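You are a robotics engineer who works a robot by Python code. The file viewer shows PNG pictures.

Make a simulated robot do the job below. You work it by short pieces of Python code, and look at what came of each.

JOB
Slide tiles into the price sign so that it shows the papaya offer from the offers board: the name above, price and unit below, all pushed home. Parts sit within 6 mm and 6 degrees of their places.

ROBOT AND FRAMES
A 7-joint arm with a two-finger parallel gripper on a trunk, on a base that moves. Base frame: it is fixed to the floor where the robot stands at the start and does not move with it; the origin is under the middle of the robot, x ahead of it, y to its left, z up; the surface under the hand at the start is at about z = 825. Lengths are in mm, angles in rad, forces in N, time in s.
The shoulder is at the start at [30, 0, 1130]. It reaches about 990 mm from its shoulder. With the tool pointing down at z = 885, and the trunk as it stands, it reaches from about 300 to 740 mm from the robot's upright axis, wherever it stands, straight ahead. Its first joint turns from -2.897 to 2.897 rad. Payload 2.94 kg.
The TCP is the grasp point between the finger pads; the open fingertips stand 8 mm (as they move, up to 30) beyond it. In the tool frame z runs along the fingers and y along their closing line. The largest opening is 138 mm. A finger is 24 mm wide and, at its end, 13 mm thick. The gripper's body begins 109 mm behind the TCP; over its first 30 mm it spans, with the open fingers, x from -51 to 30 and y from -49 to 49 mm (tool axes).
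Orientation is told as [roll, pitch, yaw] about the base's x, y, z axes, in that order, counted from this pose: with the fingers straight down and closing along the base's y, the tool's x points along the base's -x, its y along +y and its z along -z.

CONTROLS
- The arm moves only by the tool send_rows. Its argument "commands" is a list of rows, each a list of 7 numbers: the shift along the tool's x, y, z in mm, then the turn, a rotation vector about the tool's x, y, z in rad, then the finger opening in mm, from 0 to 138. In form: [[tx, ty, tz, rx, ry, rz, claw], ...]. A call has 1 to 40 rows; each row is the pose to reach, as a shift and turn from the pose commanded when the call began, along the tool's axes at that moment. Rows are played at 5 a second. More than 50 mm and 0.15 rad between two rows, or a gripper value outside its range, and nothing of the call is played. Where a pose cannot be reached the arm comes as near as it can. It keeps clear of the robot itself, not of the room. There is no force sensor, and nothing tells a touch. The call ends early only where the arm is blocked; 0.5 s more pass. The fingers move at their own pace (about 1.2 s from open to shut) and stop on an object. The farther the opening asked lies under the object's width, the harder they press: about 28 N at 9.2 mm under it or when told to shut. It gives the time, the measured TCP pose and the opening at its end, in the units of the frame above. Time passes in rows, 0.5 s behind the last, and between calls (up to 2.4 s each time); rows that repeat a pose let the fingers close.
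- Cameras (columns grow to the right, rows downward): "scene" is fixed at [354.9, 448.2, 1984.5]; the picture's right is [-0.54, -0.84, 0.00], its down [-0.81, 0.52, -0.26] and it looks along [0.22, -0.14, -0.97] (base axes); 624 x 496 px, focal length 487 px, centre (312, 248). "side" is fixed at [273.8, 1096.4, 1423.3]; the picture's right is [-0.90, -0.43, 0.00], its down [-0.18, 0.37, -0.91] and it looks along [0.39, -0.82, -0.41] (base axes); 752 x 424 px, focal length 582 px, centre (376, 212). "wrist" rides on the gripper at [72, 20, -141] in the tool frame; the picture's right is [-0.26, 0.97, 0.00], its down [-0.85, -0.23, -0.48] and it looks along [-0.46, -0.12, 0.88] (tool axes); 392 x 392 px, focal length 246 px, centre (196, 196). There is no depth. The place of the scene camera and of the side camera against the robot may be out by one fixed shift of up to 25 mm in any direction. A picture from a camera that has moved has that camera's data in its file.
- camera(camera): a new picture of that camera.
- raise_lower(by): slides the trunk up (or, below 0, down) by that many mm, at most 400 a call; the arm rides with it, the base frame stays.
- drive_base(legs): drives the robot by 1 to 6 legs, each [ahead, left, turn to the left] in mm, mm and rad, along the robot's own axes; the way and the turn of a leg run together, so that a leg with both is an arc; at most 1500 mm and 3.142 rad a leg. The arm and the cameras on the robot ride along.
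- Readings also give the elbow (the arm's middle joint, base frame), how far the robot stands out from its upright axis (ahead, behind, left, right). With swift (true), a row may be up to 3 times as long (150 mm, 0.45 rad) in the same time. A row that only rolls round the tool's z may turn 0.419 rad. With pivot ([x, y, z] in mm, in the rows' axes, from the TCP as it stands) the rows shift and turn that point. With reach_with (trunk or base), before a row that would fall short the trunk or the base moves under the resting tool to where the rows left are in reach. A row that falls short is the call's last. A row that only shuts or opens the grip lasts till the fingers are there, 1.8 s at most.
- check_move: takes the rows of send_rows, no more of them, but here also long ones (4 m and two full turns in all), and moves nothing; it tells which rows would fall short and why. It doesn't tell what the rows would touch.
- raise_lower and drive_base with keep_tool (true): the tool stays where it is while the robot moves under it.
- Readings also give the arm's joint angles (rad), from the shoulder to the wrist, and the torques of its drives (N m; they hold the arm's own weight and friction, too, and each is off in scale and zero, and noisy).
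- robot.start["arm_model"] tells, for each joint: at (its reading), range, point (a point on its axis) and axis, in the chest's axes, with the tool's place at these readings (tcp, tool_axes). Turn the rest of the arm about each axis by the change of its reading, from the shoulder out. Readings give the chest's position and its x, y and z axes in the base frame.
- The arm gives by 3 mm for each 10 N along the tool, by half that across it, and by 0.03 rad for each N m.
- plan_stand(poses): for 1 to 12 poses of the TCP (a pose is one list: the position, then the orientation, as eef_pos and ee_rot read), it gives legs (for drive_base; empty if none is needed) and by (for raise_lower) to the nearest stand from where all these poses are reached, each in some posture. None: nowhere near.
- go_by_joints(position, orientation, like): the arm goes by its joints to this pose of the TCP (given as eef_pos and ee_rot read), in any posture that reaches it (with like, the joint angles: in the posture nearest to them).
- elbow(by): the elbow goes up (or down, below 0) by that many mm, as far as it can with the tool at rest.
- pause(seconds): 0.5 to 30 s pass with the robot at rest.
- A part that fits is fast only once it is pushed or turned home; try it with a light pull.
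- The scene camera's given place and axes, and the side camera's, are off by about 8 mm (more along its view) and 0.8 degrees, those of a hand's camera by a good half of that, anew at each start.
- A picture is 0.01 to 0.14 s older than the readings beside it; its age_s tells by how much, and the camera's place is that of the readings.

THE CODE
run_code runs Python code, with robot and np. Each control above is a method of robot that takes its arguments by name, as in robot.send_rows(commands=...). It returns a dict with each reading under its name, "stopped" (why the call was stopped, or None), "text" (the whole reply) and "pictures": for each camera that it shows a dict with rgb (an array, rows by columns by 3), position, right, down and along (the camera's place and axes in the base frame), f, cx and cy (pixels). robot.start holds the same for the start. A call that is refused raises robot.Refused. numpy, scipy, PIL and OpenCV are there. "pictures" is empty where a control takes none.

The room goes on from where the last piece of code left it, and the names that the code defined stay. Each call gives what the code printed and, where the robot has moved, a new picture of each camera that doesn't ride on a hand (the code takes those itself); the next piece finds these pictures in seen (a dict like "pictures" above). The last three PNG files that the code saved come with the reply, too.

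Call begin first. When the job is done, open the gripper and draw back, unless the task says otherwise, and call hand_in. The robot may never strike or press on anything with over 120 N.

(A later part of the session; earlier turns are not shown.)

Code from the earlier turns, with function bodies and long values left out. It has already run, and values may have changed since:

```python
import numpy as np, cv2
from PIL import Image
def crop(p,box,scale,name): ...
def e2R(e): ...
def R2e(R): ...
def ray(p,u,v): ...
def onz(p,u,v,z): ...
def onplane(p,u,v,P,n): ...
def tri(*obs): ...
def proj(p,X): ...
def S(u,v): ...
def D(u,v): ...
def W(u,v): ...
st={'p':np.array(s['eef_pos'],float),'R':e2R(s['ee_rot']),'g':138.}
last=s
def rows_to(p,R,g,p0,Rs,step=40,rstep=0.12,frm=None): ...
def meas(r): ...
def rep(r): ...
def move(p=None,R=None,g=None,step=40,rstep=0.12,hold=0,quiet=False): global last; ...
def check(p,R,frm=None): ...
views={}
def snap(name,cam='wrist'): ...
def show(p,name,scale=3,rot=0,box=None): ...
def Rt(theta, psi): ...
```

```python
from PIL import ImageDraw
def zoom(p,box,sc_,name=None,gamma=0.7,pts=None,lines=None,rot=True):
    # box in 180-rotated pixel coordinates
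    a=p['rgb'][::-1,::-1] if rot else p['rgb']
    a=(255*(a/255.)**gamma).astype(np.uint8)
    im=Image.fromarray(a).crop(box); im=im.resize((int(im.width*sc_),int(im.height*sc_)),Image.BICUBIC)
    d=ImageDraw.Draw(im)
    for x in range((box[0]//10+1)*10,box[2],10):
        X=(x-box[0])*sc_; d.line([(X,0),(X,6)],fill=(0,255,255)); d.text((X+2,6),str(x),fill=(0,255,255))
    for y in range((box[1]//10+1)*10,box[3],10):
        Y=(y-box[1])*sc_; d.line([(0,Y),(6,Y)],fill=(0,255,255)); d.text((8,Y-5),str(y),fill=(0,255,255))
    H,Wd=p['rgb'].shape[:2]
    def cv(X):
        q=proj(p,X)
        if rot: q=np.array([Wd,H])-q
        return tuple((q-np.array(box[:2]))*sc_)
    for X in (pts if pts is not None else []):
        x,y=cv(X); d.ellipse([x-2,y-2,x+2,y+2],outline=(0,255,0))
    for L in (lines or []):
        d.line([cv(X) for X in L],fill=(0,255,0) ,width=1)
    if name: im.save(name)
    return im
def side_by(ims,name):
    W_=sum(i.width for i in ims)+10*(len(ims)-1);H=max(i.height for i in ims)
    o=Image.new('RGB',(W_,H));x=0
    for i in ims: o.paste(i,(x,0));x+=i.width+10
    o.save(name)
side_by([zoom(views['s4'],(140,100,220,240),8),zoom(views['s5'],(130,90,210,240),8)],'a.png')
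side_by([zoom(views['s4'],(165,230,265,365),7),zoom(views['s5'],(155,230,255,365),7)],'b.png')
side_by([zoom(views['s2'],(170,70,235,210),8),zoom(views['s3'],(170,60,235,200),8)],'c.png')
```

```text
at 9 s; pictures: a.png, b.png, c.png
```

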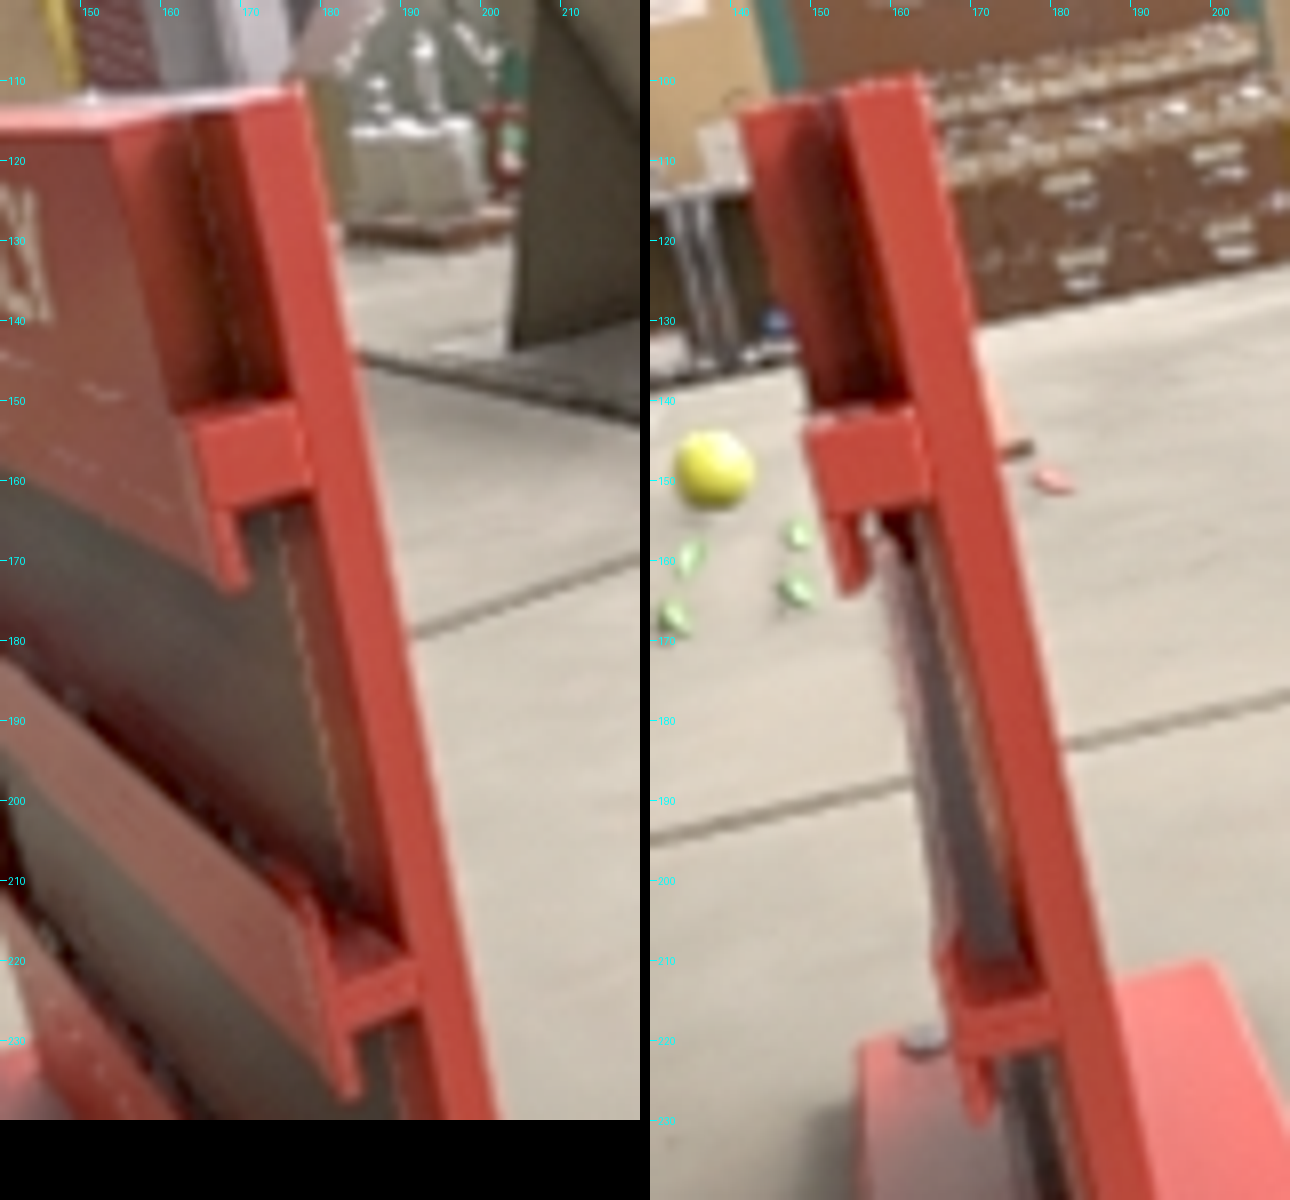

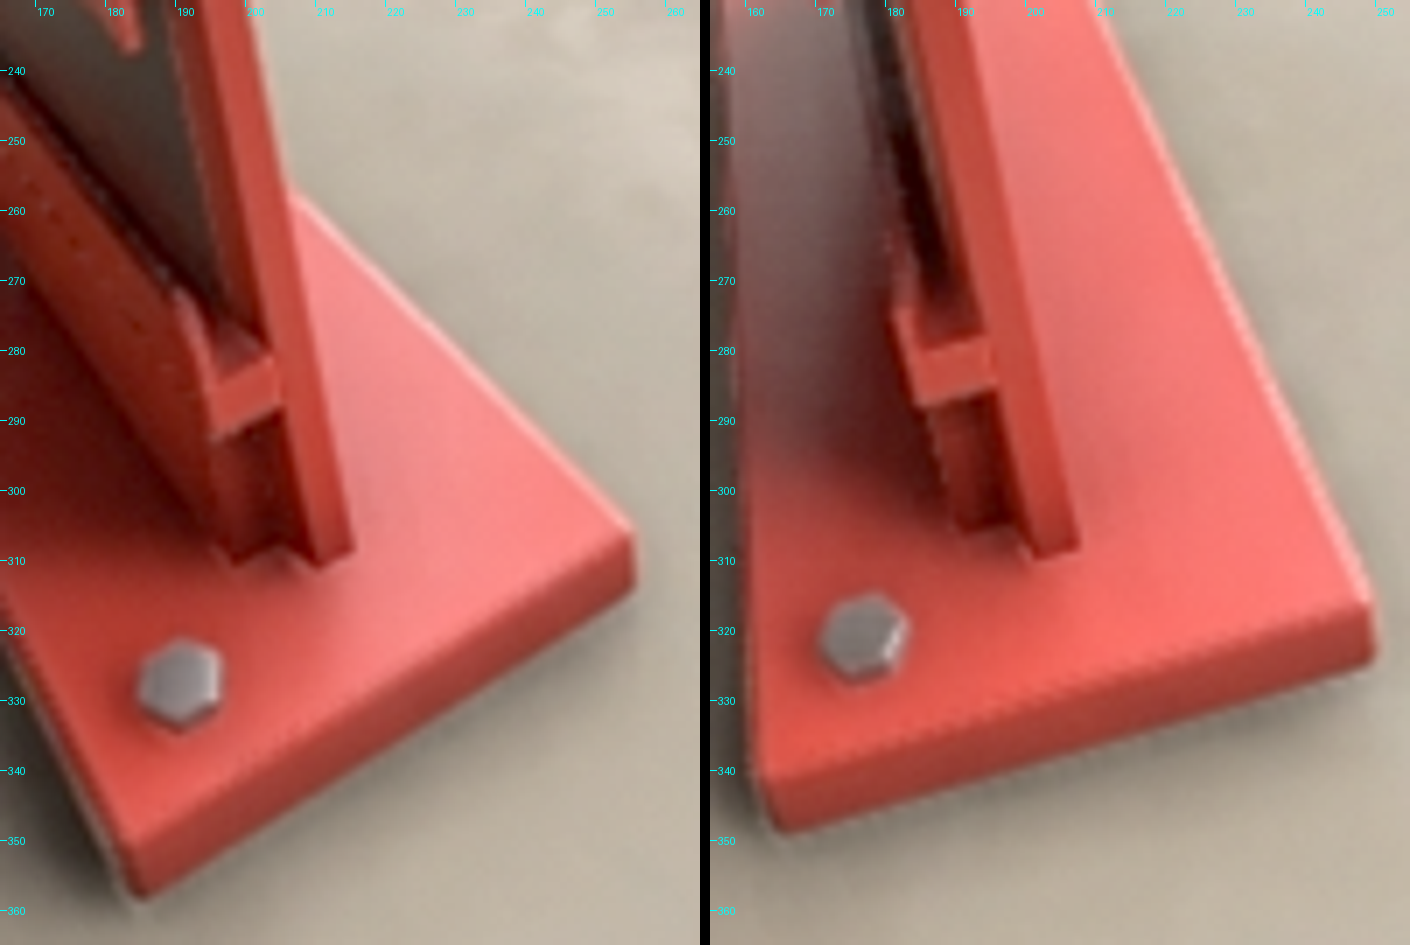

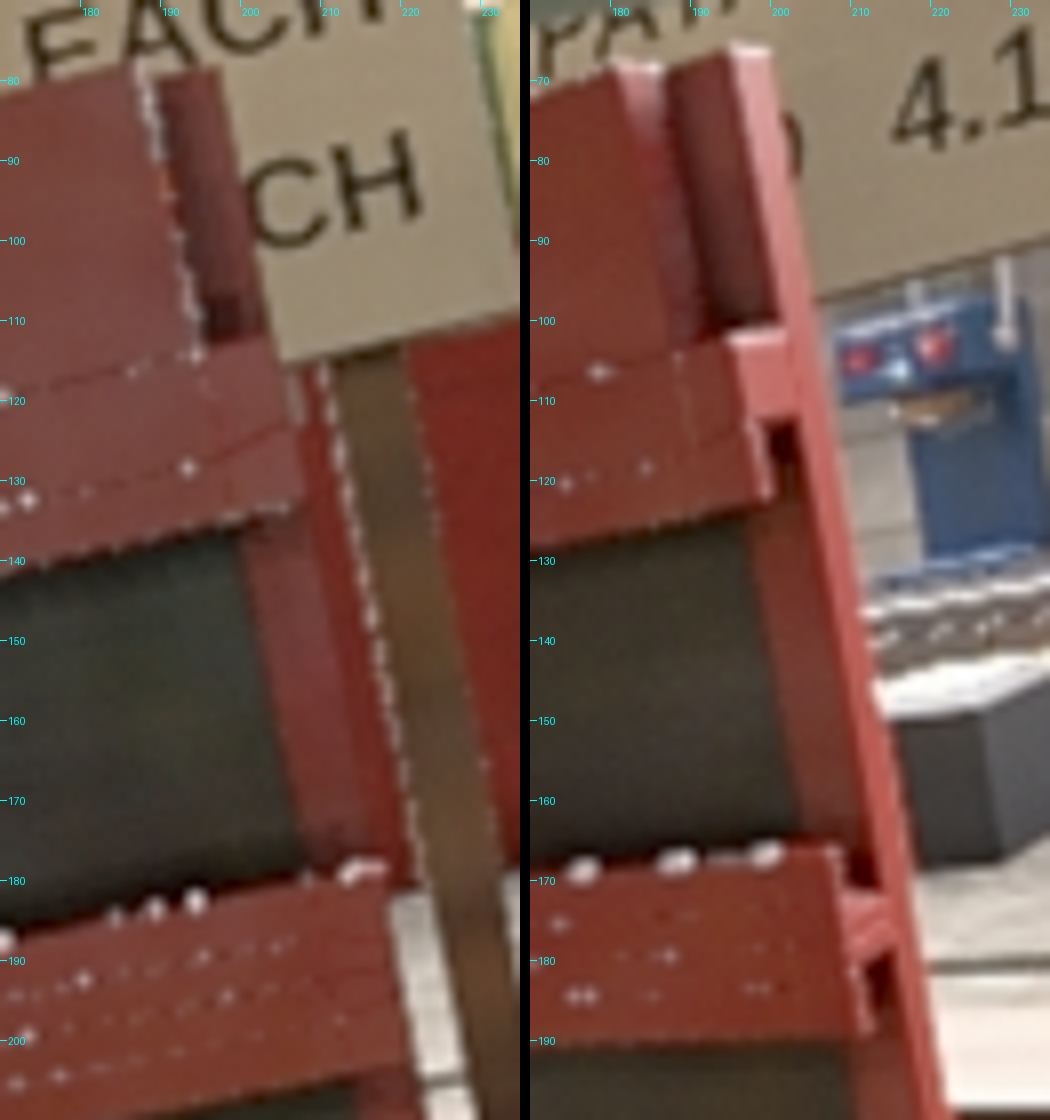

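```python
def V(n,x,y): return (views[n],392-x,392-y)
OBS={
'A':[('s4',177.9,111.0),('s5',163.9,99.0),('s3',200.1,65.6)],
'B':[('s4',167.5,174.1),('s5',153.5,164.8),('s3',198.5,122.5),('s2',207.9,132.5)],
'C':[('s4',163.8,153.5),('s5',149.1,143.1),('s3',195.4,102.1),('s2',203.5,112.2)],
'boltR':[('s4',190.7,327.1),('s5',176.9,320.4),('s3',228,288.0),('s2',252.3,309),('s1',392-592/3,392-247/3)],
'boltL':[('s4',135,235.2),('s5',164.2,219.8),('s3',87.3,258.5),('s2',17.3,345.5),('s1',392-948/3,392-298/3)],
'hdrTR':[('s4',153.5,116.3),('s5',141.3,104.5),('s3',180,67.8),('s2',186.5,78)],
'midB':[('s4',182.3,237.7),('s5',170.2,230.6),('s3',211.3,189),('s2',221.5,202.5)],
}
for k,o in OBS.items(): print(k,tri(*[V(*a) for a in o]))
for n in ['s1','s2','s3','s4','s5']:
    p=views[n]; print(n,p['tR'].T@(p['position']-p['tp']),(p['tR'].T@np.array([p['right'],p['down'],p['along']]).T).ravel())
```

```text
A (array([ 605.943,  455.039, 1043.148]), [0.69, 0.91, 1.6])
B (array([587.436, 457.904, 997.14 ]), [0.63, 1.07, 1.13, 0.53])
C (array([ 588.213,  458.045, 1014.028]), [0.56, 0.74, 0.99, 0.25])
boltR (array([572.503, 451.191, 838.788]), [0.32, 0.96, 1.09, 0.23, 1.89])
boltL (array([600.49 , 679.185, 838.375]), [0.62, 0.83, 0.57, 0.25, 1.71])
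hdrTR (array([ 589.889,  466.403, 1042.572]), [0.86, 1.27, 1.84, 0.51])
midB (array([588.157, 457.489, 936.166]), [0.95, 0.85, 1.06, 0.58])
s1 [  72.662   19.077 -143.791] [-0.261 -0.848 -0.461  0.965 -0.231 -0.122 -0.003 -0.476  0.879]
s2 [  71.257   19.669 -140.611] [-0.261 -0.85  -0.458  0.965 -0.231 -0.123 -0.001 -0.474  0.88 ]
s3 [  71.392   20.949 -143.386] [-0.262 -0.848 -0.46   0.965 -0.231 -0.123 -0.002 -0.477  0.879]
s4 [  72.56    18.849 -142.222] [-0.262 -0.848 -0.461  0.965 -0.231 -0.124 -0.002 -0.477  0.879]
s5 [  74.079   20.127 -142.674] [-0.261 -0.849 -0.46   0.965 -0.229 -0.124  0.    -0.476  0.879]
at 9 s; pictures: none, as the robot has not moved
```

```python
PSI=-0.1222
Nn=np.array([np.cos(PSI),np.sin(PSI),0]);Uu=np.array([-np.sin(PSI),np.cos(PSI),0]);Zz=np.array([0,0,1.])
FR=np.array([Nn,Uu,Zz])
def F(X): return FR@np.array(X,float)
def B(n,u,z): return FR.T@np.array([n,u,z],float)
def snap(name,cam='wrist'):
    r=robot.camera(camera=cam); p=dict(r['pictures'][cam]); p['tp'],p['tR']=meas(last); p['cp'],p['cR']=st['p'].copy(),st['R'].copy(); views[name]=p; return p
for n,(pp,RR) in {'s1':([470,400,1110],e2R([0,-0.55,0.35])),'s2':([535,480,955],e2R([0,-0.9,0.1])),'s3':([520,440,950],e2R([0,-0.8,0.6])),'s4':([580,410,990],Rt(0.7,-0.4)),'s5':([605,410,980],Rt(0.7,-0.1))}.items():
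    views[n]['cp'],views[n]['cR']=np.array(pp,float),RR
move(B(540,525,975),Rt(0.7,PSI),hold=2); snap('s6')
move(B(540,525,915),Rt(0.7,PSI),hold=2); snap('s7')
move(B(520,520,915),Rt(0.7,PSI-0.25),hold=2); snap('s8')
print(robot.camera(camera='wrist').keys())
for n in ['s1','s2','s3','s4','s5','s6','s7','s8']:
    p=views[n]; print(n,p['tR'].T@(p['position']-p['tp']),p['cR'].T@(p['position']-p['cp']))
zoom(views['s6'],(100,40,280,330),4,'a.png');zoom(views['s7'],(100,40,280,330),4,'b.png');zoom(views['s8'],(100,40,280,330),4,'c.png')
```

```text
t 9.8 pos [598.8, 453.4, 975.7] rot [0.001, -0.698, 1.45] gap 138.0 q [-0.934, 1.065, -0.892, 1.23, -1.576, -1.201, 1.44] stopped None
  err [-1.169 -1.861  0.7  ] [-0.002  0.001  0.002]
t 10.8 pos [601.7, 454.4, 915.1] rot [0.001, -0.7, 1.45] gap 138.0 q [-0.908, 1.143, -0.831, 1.241, -1.513, -1.143, 1.354] stopped None
  err [ 1.731 -0.861  0.1  ] [0.    0.001 0.002]
t 12.2 pos [580.5, 452.1, 915.3] rot [0.004, -0.698, 1.194] gap 138.0 q [-1.073, 1.052, -0.867, 1.501, -1.403, -0.949, 1.422] stopped None
  err [ 0.992 -0.636  0.3  ] [-0.001  0.004 -0.002]
dict_keys(['stopped', 'text', 'taken', 'pictures'])
s1 [  72.662   19.077 -143.791] [  72.462   19.553 -143.31 ]
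s2 [  71.257   19.669 -140.611] [  70.83    20.768 -141.54 ]
s3 [  71.392   20.949 -143.386] [  71.764   20.104 -142.356]
s4 [  72.56    18.849 -142.222] [  72.772   18.579 -142.357]
s5 [  74.079   20.127 -142.674] [  73.902   18.19  -142.394]
s6 [  72.399   18.198 -140.598] [  73.208   18.786 -142.594]
s7 [  72.698   19.89  -141.621] [  73.146   17.718 -142.15 ]
s8 [  72.789   19.609 -141.91 ] [  72.421   18.561 -142.454]
at 12 s; pictures: scene, side, a.png, b.png, c.png
```

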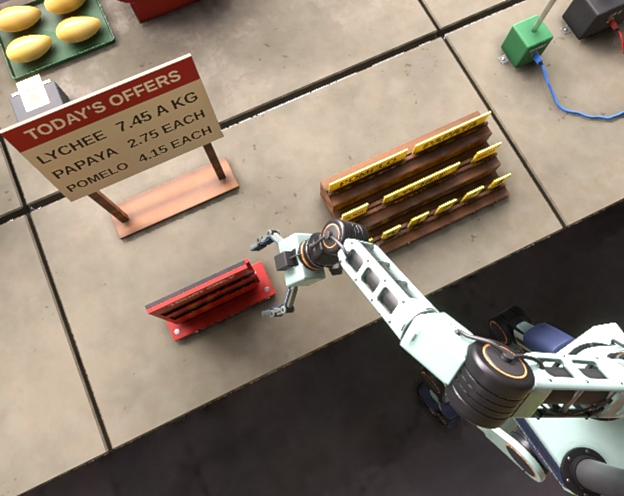

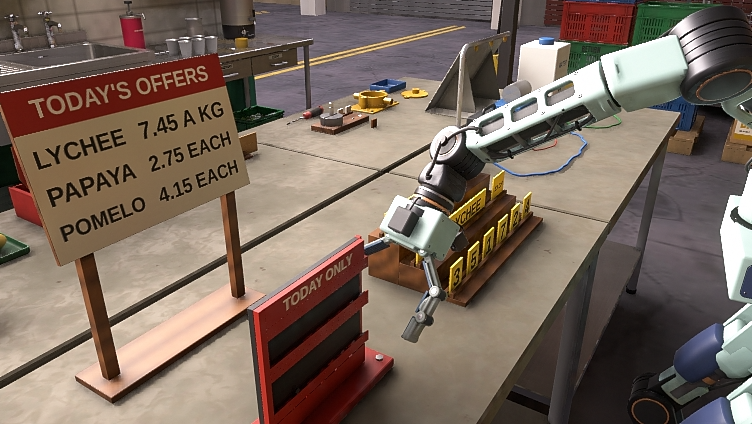

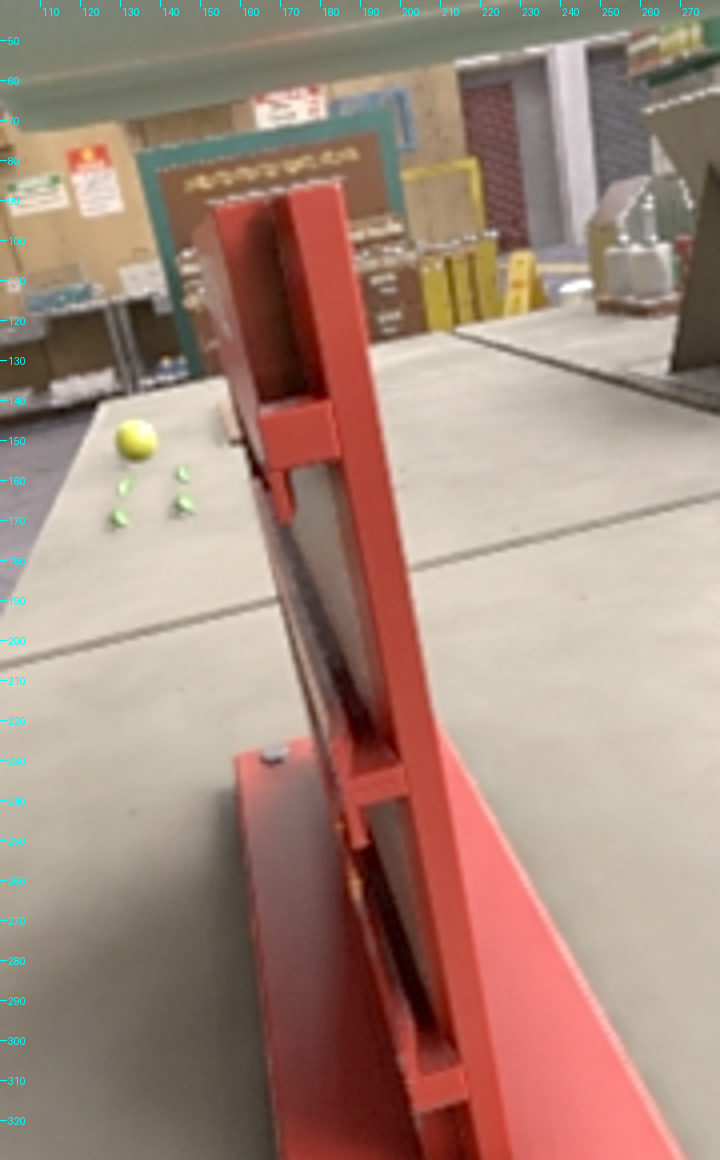

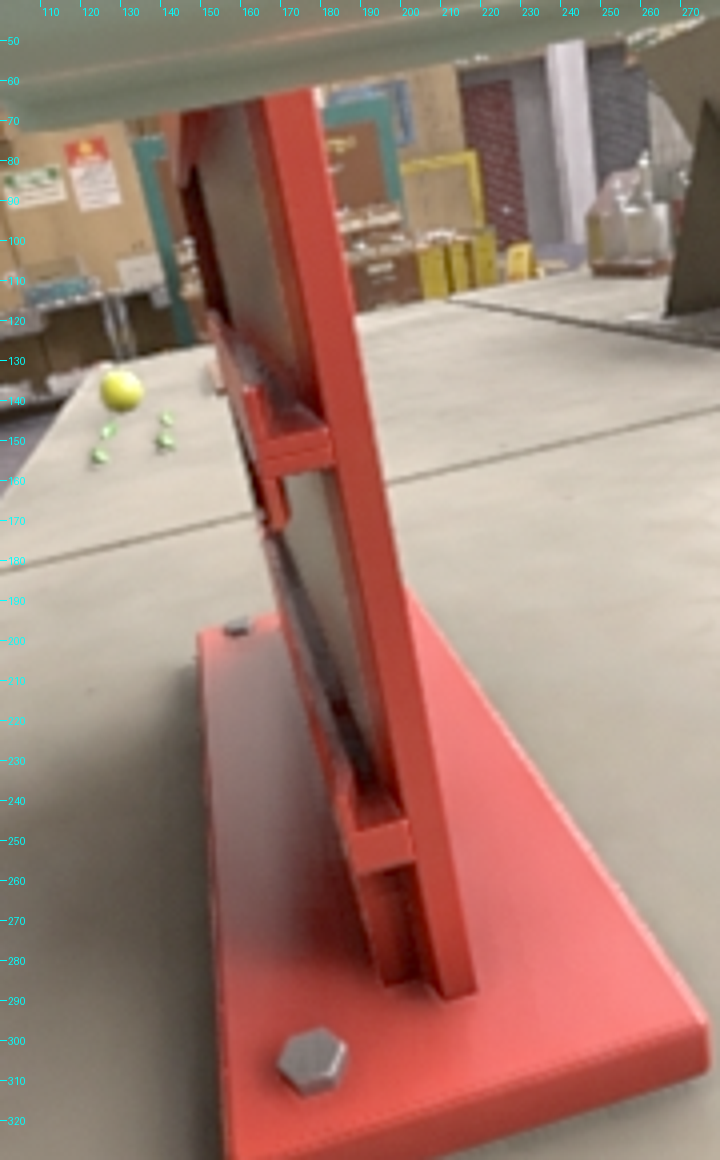

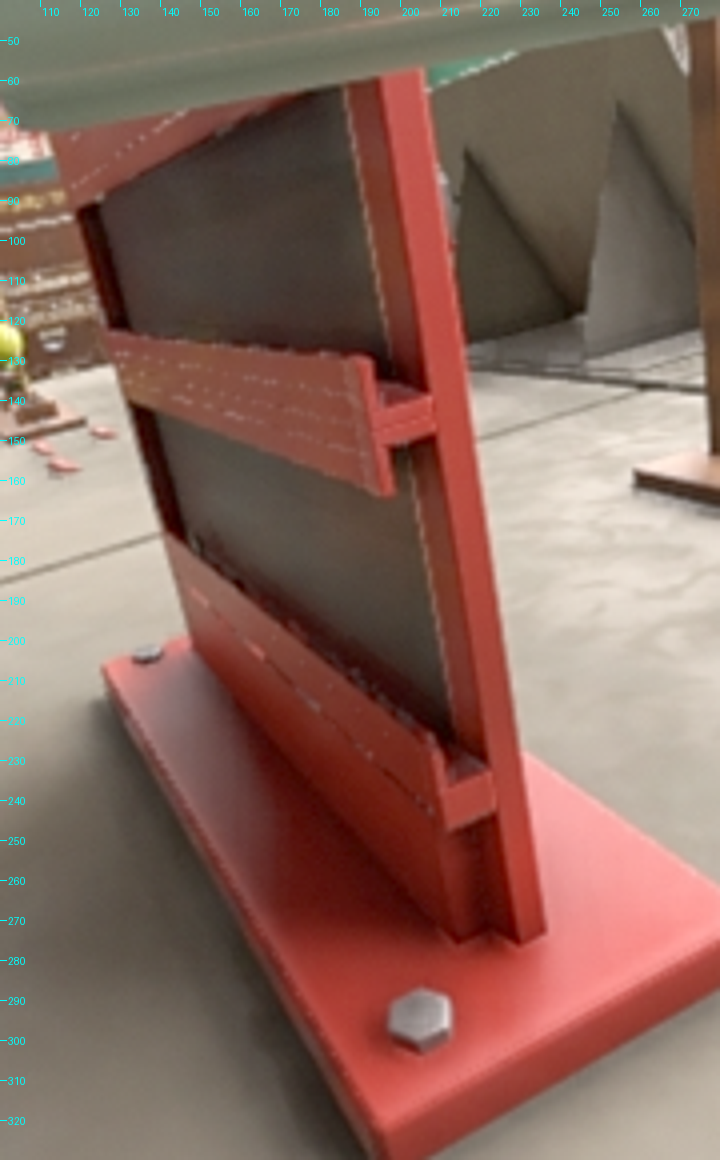

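```python
move(B(520,490,1080),Rt(0.6,PSI-0.25),quiet=True)
move(B(520,200,1060),Rt(0.5,PSI-0.3),hold=2); snap('r1')
move(B(520,-20,1040),Rt(0.4,PSI-0.5),hold=2); snap('r2')
move(B(500,0,1010),e2R([0,-0.45,0.3]),hold=2); snap('r3')
show(views['r1'],'a.png',rot=180);show(views['r2'],'b.png',rot=180);show(views['r3'],'c.png',rot=180)
```

```text
t 15.9 pos [540.9, 134.3, 1058.9] rot [-0.002, -0.502, 1.147] gap 138.0 q [-0.941, 0.634, -1.23, 1.833, -1.958, -1.253, 1.288] stopped None
  err [ 0.398 -0.823 -1.1  ] [ 0.001 -0.002 -0.003]
t 17.7 pos [513.0, -84.3, 1039.4] rot [0.002, -0.403, 0.944] gap 138.0 q [-0.546, 0.688, -1.283, 1.852, -2.035, -1.342, 1.089] stopped None
  err [-0.684 -1.063 -0.6  ] [ 0.004 -0.    -0.004]
t 19.3 pos [496.9, -61.3, 1010.6] rot [0.005, -0.448, 0.292] gap 138.0 q [-0.916, 0.7, -1.497, 2.187, -1.799, -1.023, 1.546] stopped None
  err [ 0.629 -0.352  0.6  ] [ 0.004  0.003 -0.006]
at 19 s; pictures: scene, side, a.png, b.png, c.png
```

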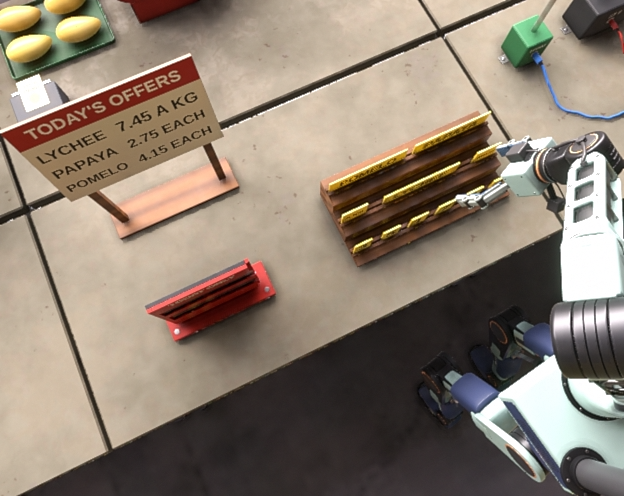

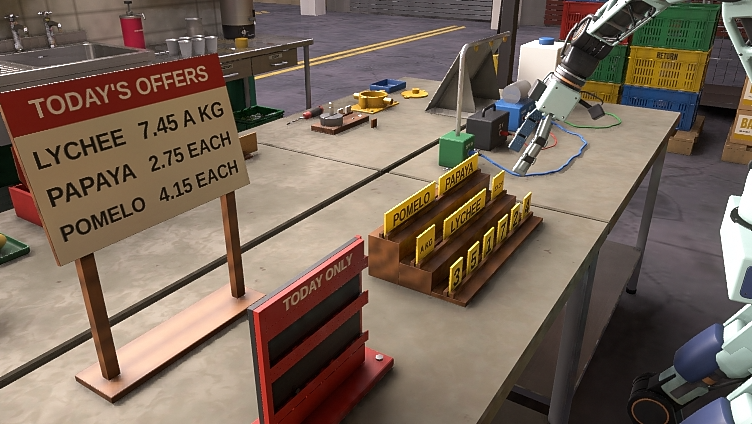

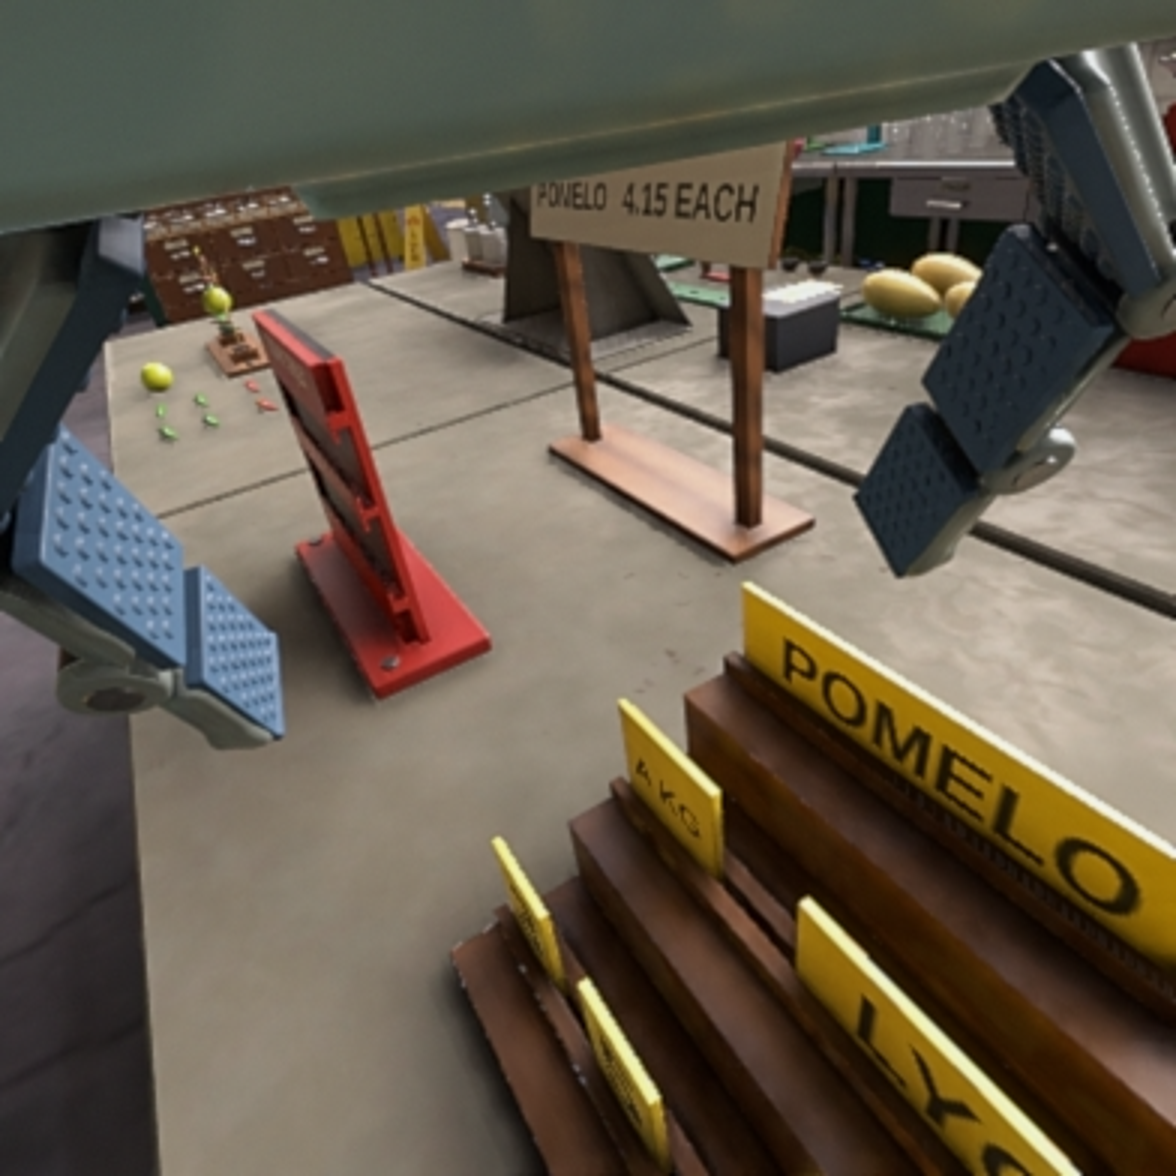

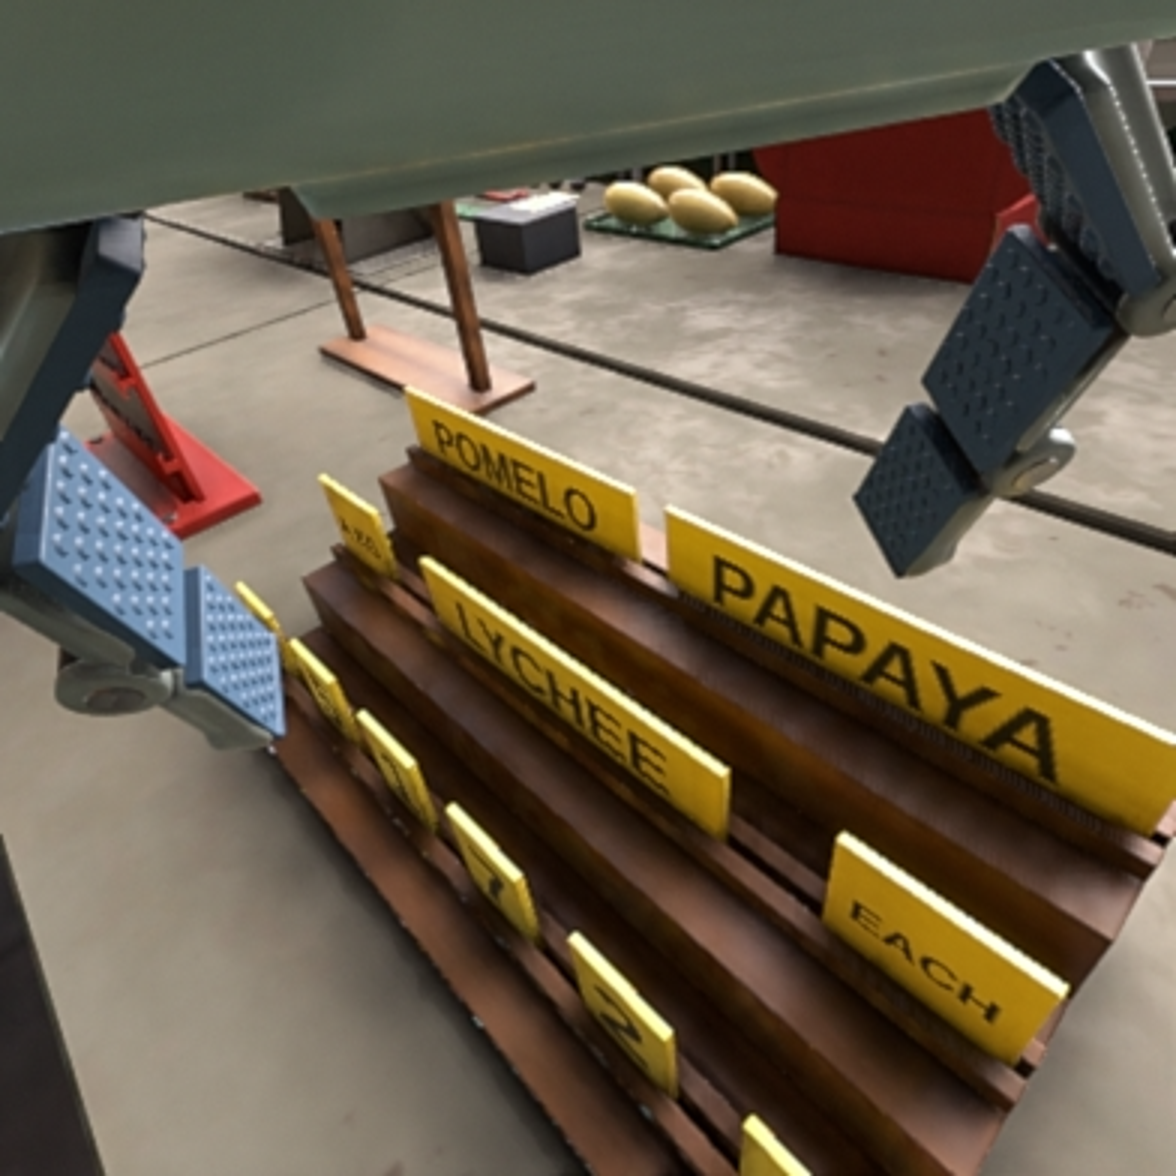

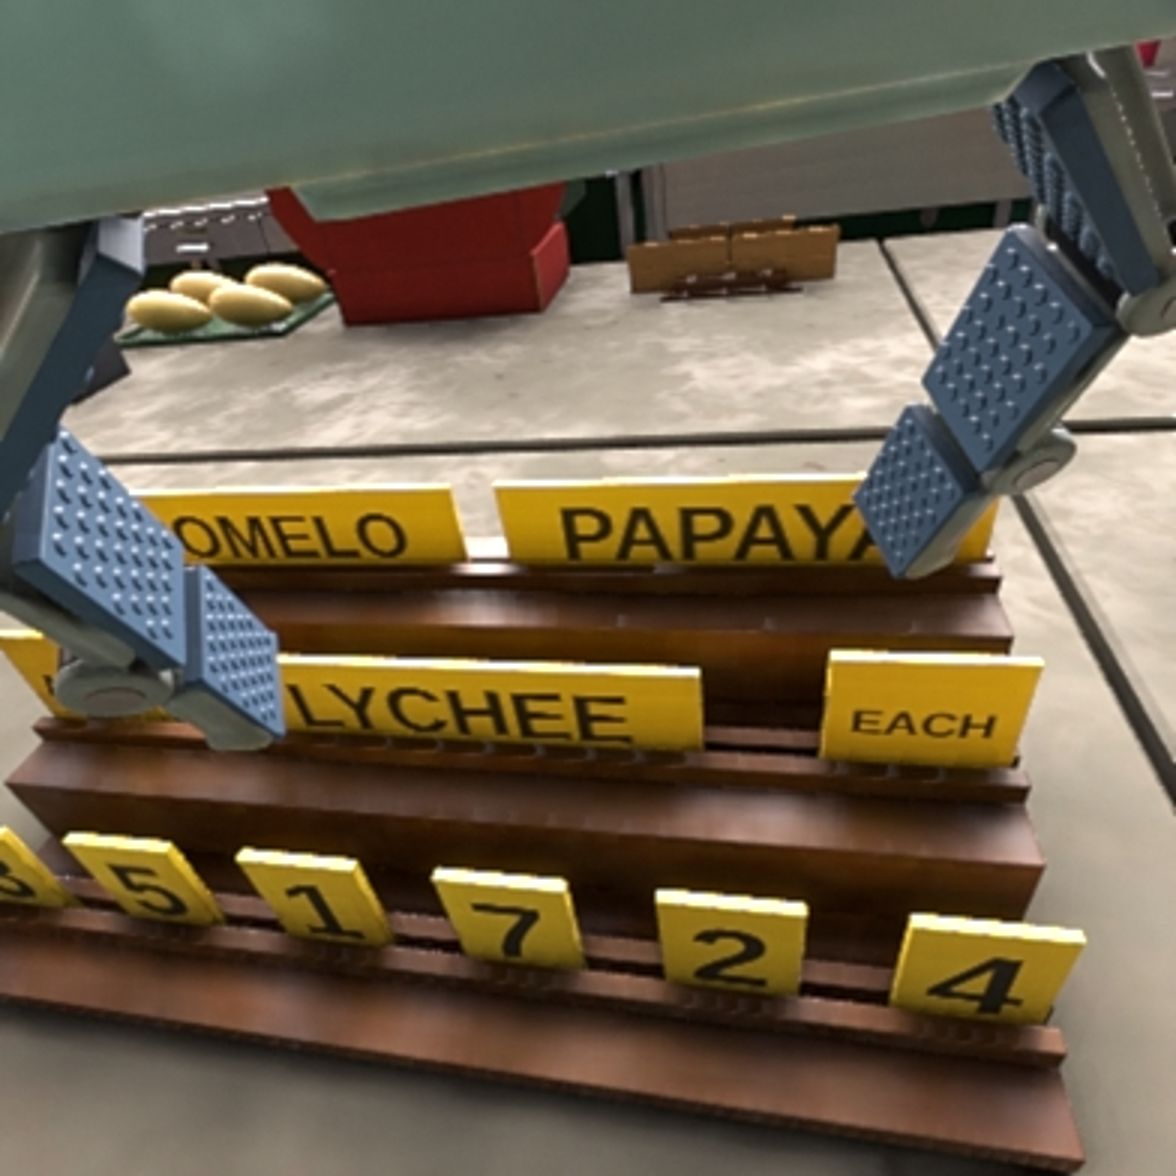

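```python
move(g=30,hold=3); snap('g30'); sd30=snap('g30side','side')
move(g=0,hold=3); snap('g0'); sd0=snap('g0side','side')
show(views['g30'],'a.png',rot=180);show(views['g0'],'b.png',rot=180)
side_by([zoom(sd30,(490,40,620,200),5,rot=False),zoom(sd0,(490,40,620,200),5,rot=False)],'c.png')
def add(n,d,s_=3,off=(0,0)):
    for k,(x,y) in d.items(): OBS.setdefault(k,[]).append((n,off[0]+x/s_,off[1]+y/s_))
add('r2',dict(PoL=(408,388),PoR=(633,491),PaL=(670,508),KgL=(323,476),LyL=(425,559),LyR=(726,770),EaL=(844,834),EaR=(1064,991),d5L=(294,640),d5R=(335,681),d1L=(362,711),d1R=(416,767),d7L=(452,804),d7R=(518,874),d2L=(576,935),d2R=(669,1032),d4L=(751,1119)))
add('r3',dict(PoR=(449,485),PaL=(494,483),LyR=(699,670),EaL=(830,654),EaR=(1043,661),d5L=(65,836),d5R=(175,843),d1L=(238,853),d1R=(355,862),d7L=(433,873),d7R=(567,882),d2L=(656,896),d2R=(807,907),d4L=(909,920)))
add('r1',dict(PoL=(747,584),KgL=(623,701),LyL=(806,900),d5L=(584,981),d5R=(653,1100),boltR=(391,662),boltL=(316,541)))
add('s6',dict(A=(341,182),hdrTR=(214,207),C=(258,415),B=(279,524),midB=(355,851),boltL=(275,753)),4,(100,40))
add('s7',dict(midB=(273,533),boltR=(313,1058),boltL=(237,626)),4,(100,40))
add('s8',dict(midB=(380,496),boltR=(421,1017),boltL=(148,653)),4,(100,40))
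for k,o in OBS.items():
    X,e=tri(*[V(*a) for a in o]); print(k,F(X),e)
```

```text
t 21.3 pos [497.0, -61.5, 1010.4] rot [0.004, -0.449, 0.297] gap 30.3 q [-0.913, 0.698, -1.496, 2.185, -1.801, -1.025, 1.541] stopped None
  err [ 0.729 -0.552  0.4  ] [ 0.003  0.002 -0.001]
t 22.7 pos [496.9, -61.5, 1010.4] rot [0.004, -0.449, 0.297] gap 0.0 q [-0.913, 0.698, -1.496, 2.185, -1.801, -1.025, 1.541] stopped None
  err [ 0.629 -0.552  0.4  ] [ 0.003  0.002 -0.001]
A [ 546.062  525.577 1042.86 ] [0.4, 0.61, 1.9, 0.9]
B [527.325 526.037 996.879] [0.42, 0.79, 1.41, 0.79, 1.1]
C [ 527.977  526.277 1013.78 ] [0.31, 0.53, 1.24, 0.5, 1.0]
boltR [513.263 517.666 839.008] [0.13, 0.9, 0.95, 0.23, 2.06, 1.27, 0.14, 0.55]
boltL [513.479 747.533 838.43 ] [0.34, 0.55, 0.44, 0.44, 1.98, 0.74, 1.2, 0.77, 0.17]
hdrTR [ 528.631  534.83  1042.462] [0.76, 1.17, 1.93, 0.59, 0.43]
midB [527.789 525.557 935.76 ] [0.45, 0.61, 1.53, 1.07, 1.55, 0.73, 0.58]
PoL [646.827 296.08  957.944] [0.55, 0.55]
PoR [643.75   93.746 960.034] [0.22, 0.22]
PaL [646.416  73.646 958.409] [0.56, 0.56]
KgL [575.965 296.291 927.393] [0.28, 0.28]
LyL [576.111 185.092 917.318] [0.52, 0.52]
LyR [574.132 -17.339 920.741] [0.5, 0.5]
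EaL [575.458 -62.639 928.837] [0.11, 0.11]
EaR [ 571.949 -127.285  932.   ] [0.42, 0.42]
d5L [505.266 221.664 886.1  ] [0.18, 0.74, 0.57]
d5R [505.96  175.678 885.481] [0.28, 1.31, 1.42]
d1L [505.635 147.21  885.111] [0.16, 0.16]
d1R [506.31  100.085 884.711] [0.55, 0.55]
d7L [505.776  70.811 885.039] [0.5, 0.5]
d7R [503.69   22.015 891.734] [0.81, 0.81]
d2L [505.676  -6.544 884.534] [0.3, 0.3]
d2R [503.721 -52.651 891.124] [0.91, 0.91]
d4L [505.025 -82.763 886.467] [0.35, 0.35]
at 23 s; pictures: scene, side, a.png, b.png, c.png
```

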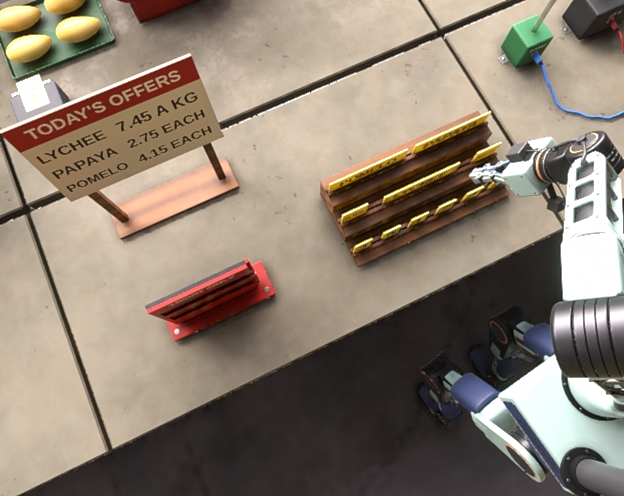

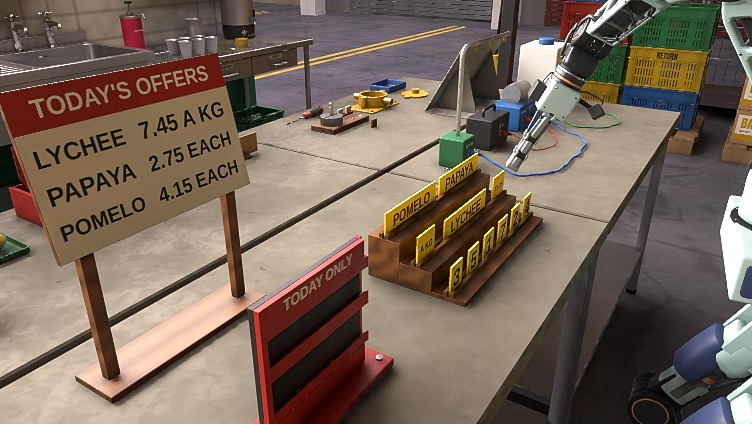

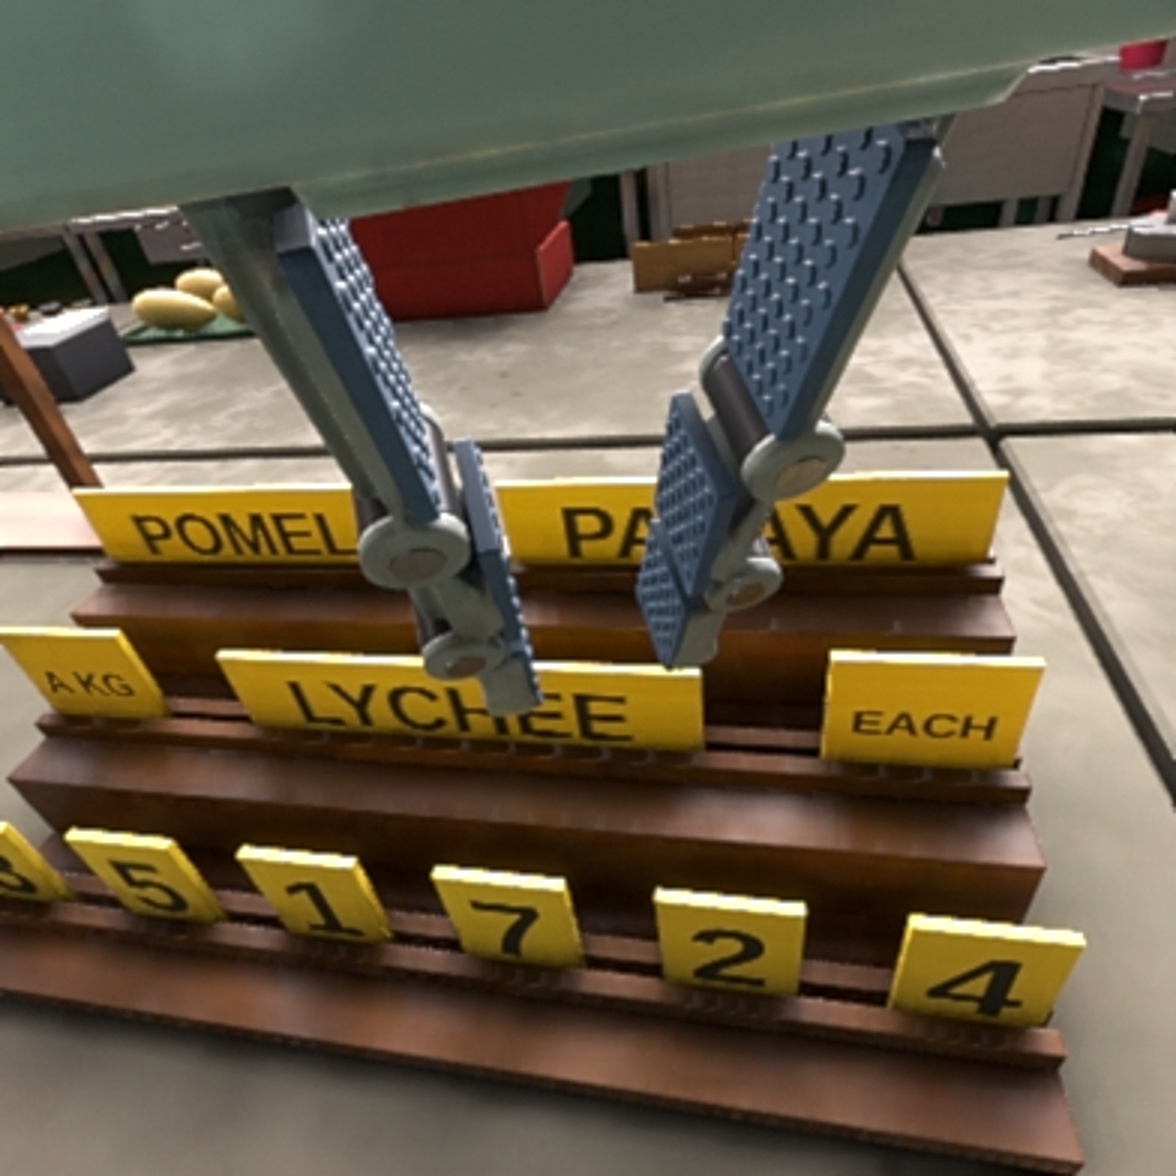

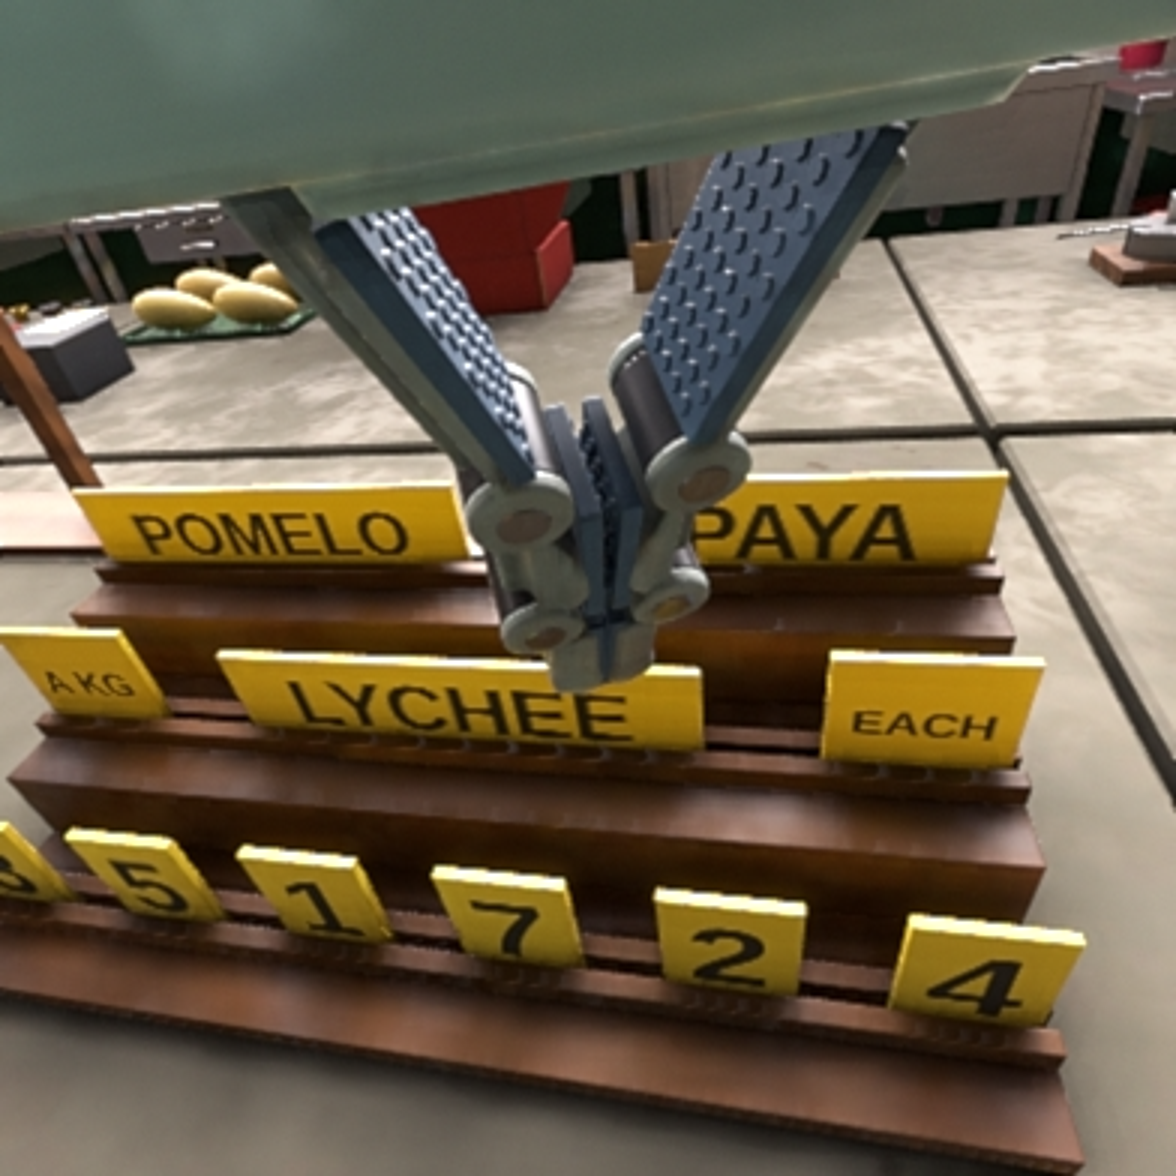

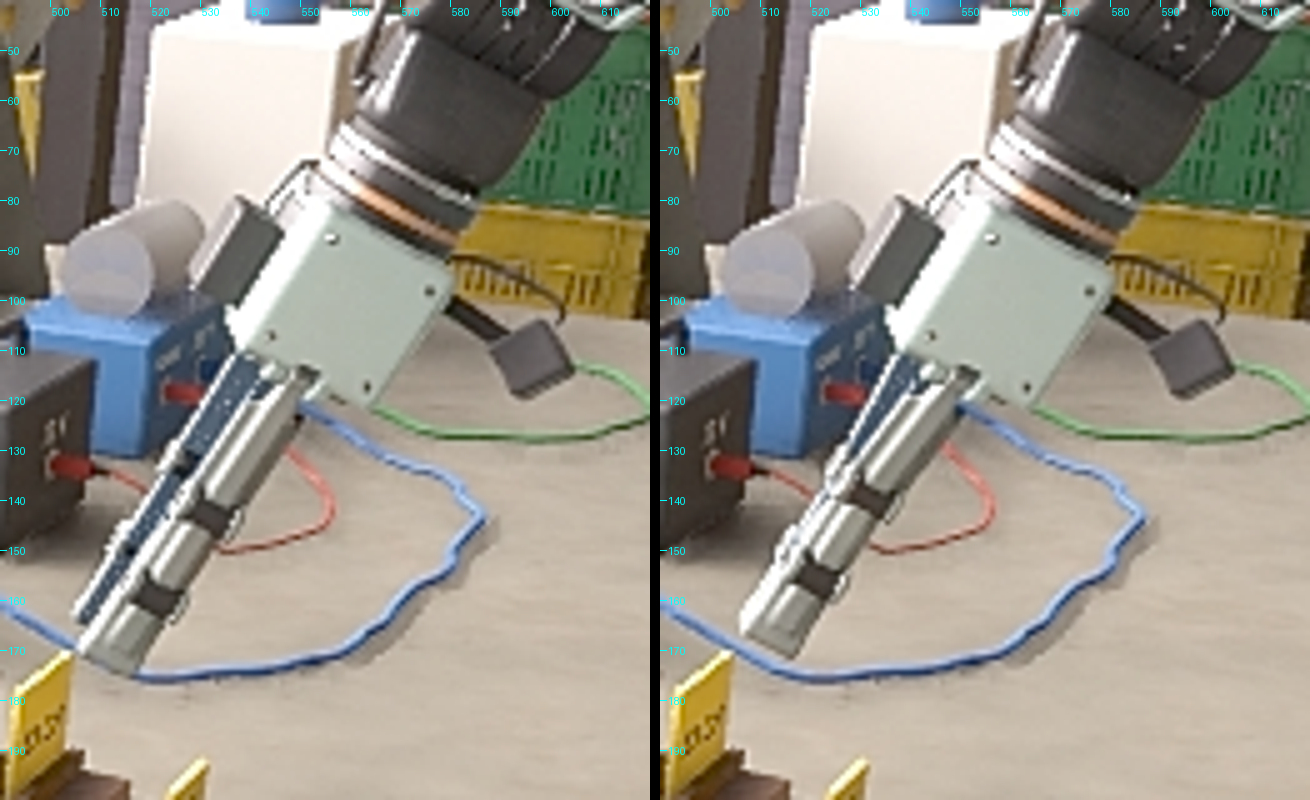

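```python
move(B(480,170,1010),e2R([0,-0.5,-0.3]),g=138,hold=2); snap('r4')
move(B(500,-60,1000),e2R([0,-0.5,-0.45]),g=138,hold=2); snap('r5')
show(views['r4'],'a.png',rot=180);show(views['r5'],'b.png',rot=180)
side_by([zoom(views['s5'],(50,175,110,260),6),zoom(views['s5'],(275,125,335,210),6),zoom(views['g30'],(155,170,245,245),6)],'c.png')
```

```text
t 24.6 pos [496.6, 109.1, 1011.7] rot [0.002, -0.503, -0.3] gap 137.3 q [-1.559, 1.084, -1.67, 2.175, -1.848, -0.899, 2.766] stopped None
  err [-0.543 -1.122  1.7  ] [ 0.001 -0.003  0.001]
t 26.4 pos [489.0, -121.0, 999.6] rot [0.003, -0.498, -0.447] gap 137.3 q [-1.019, 0.904, -1.597, 2.264, -1.702, -0.831, 2.217] stopped None
  err [ 0.042 -0.499 -0.4  ] [0.003 0.001 0.004]
at 26 s; pictures: scene, side, a.png, b.png, c.png
```

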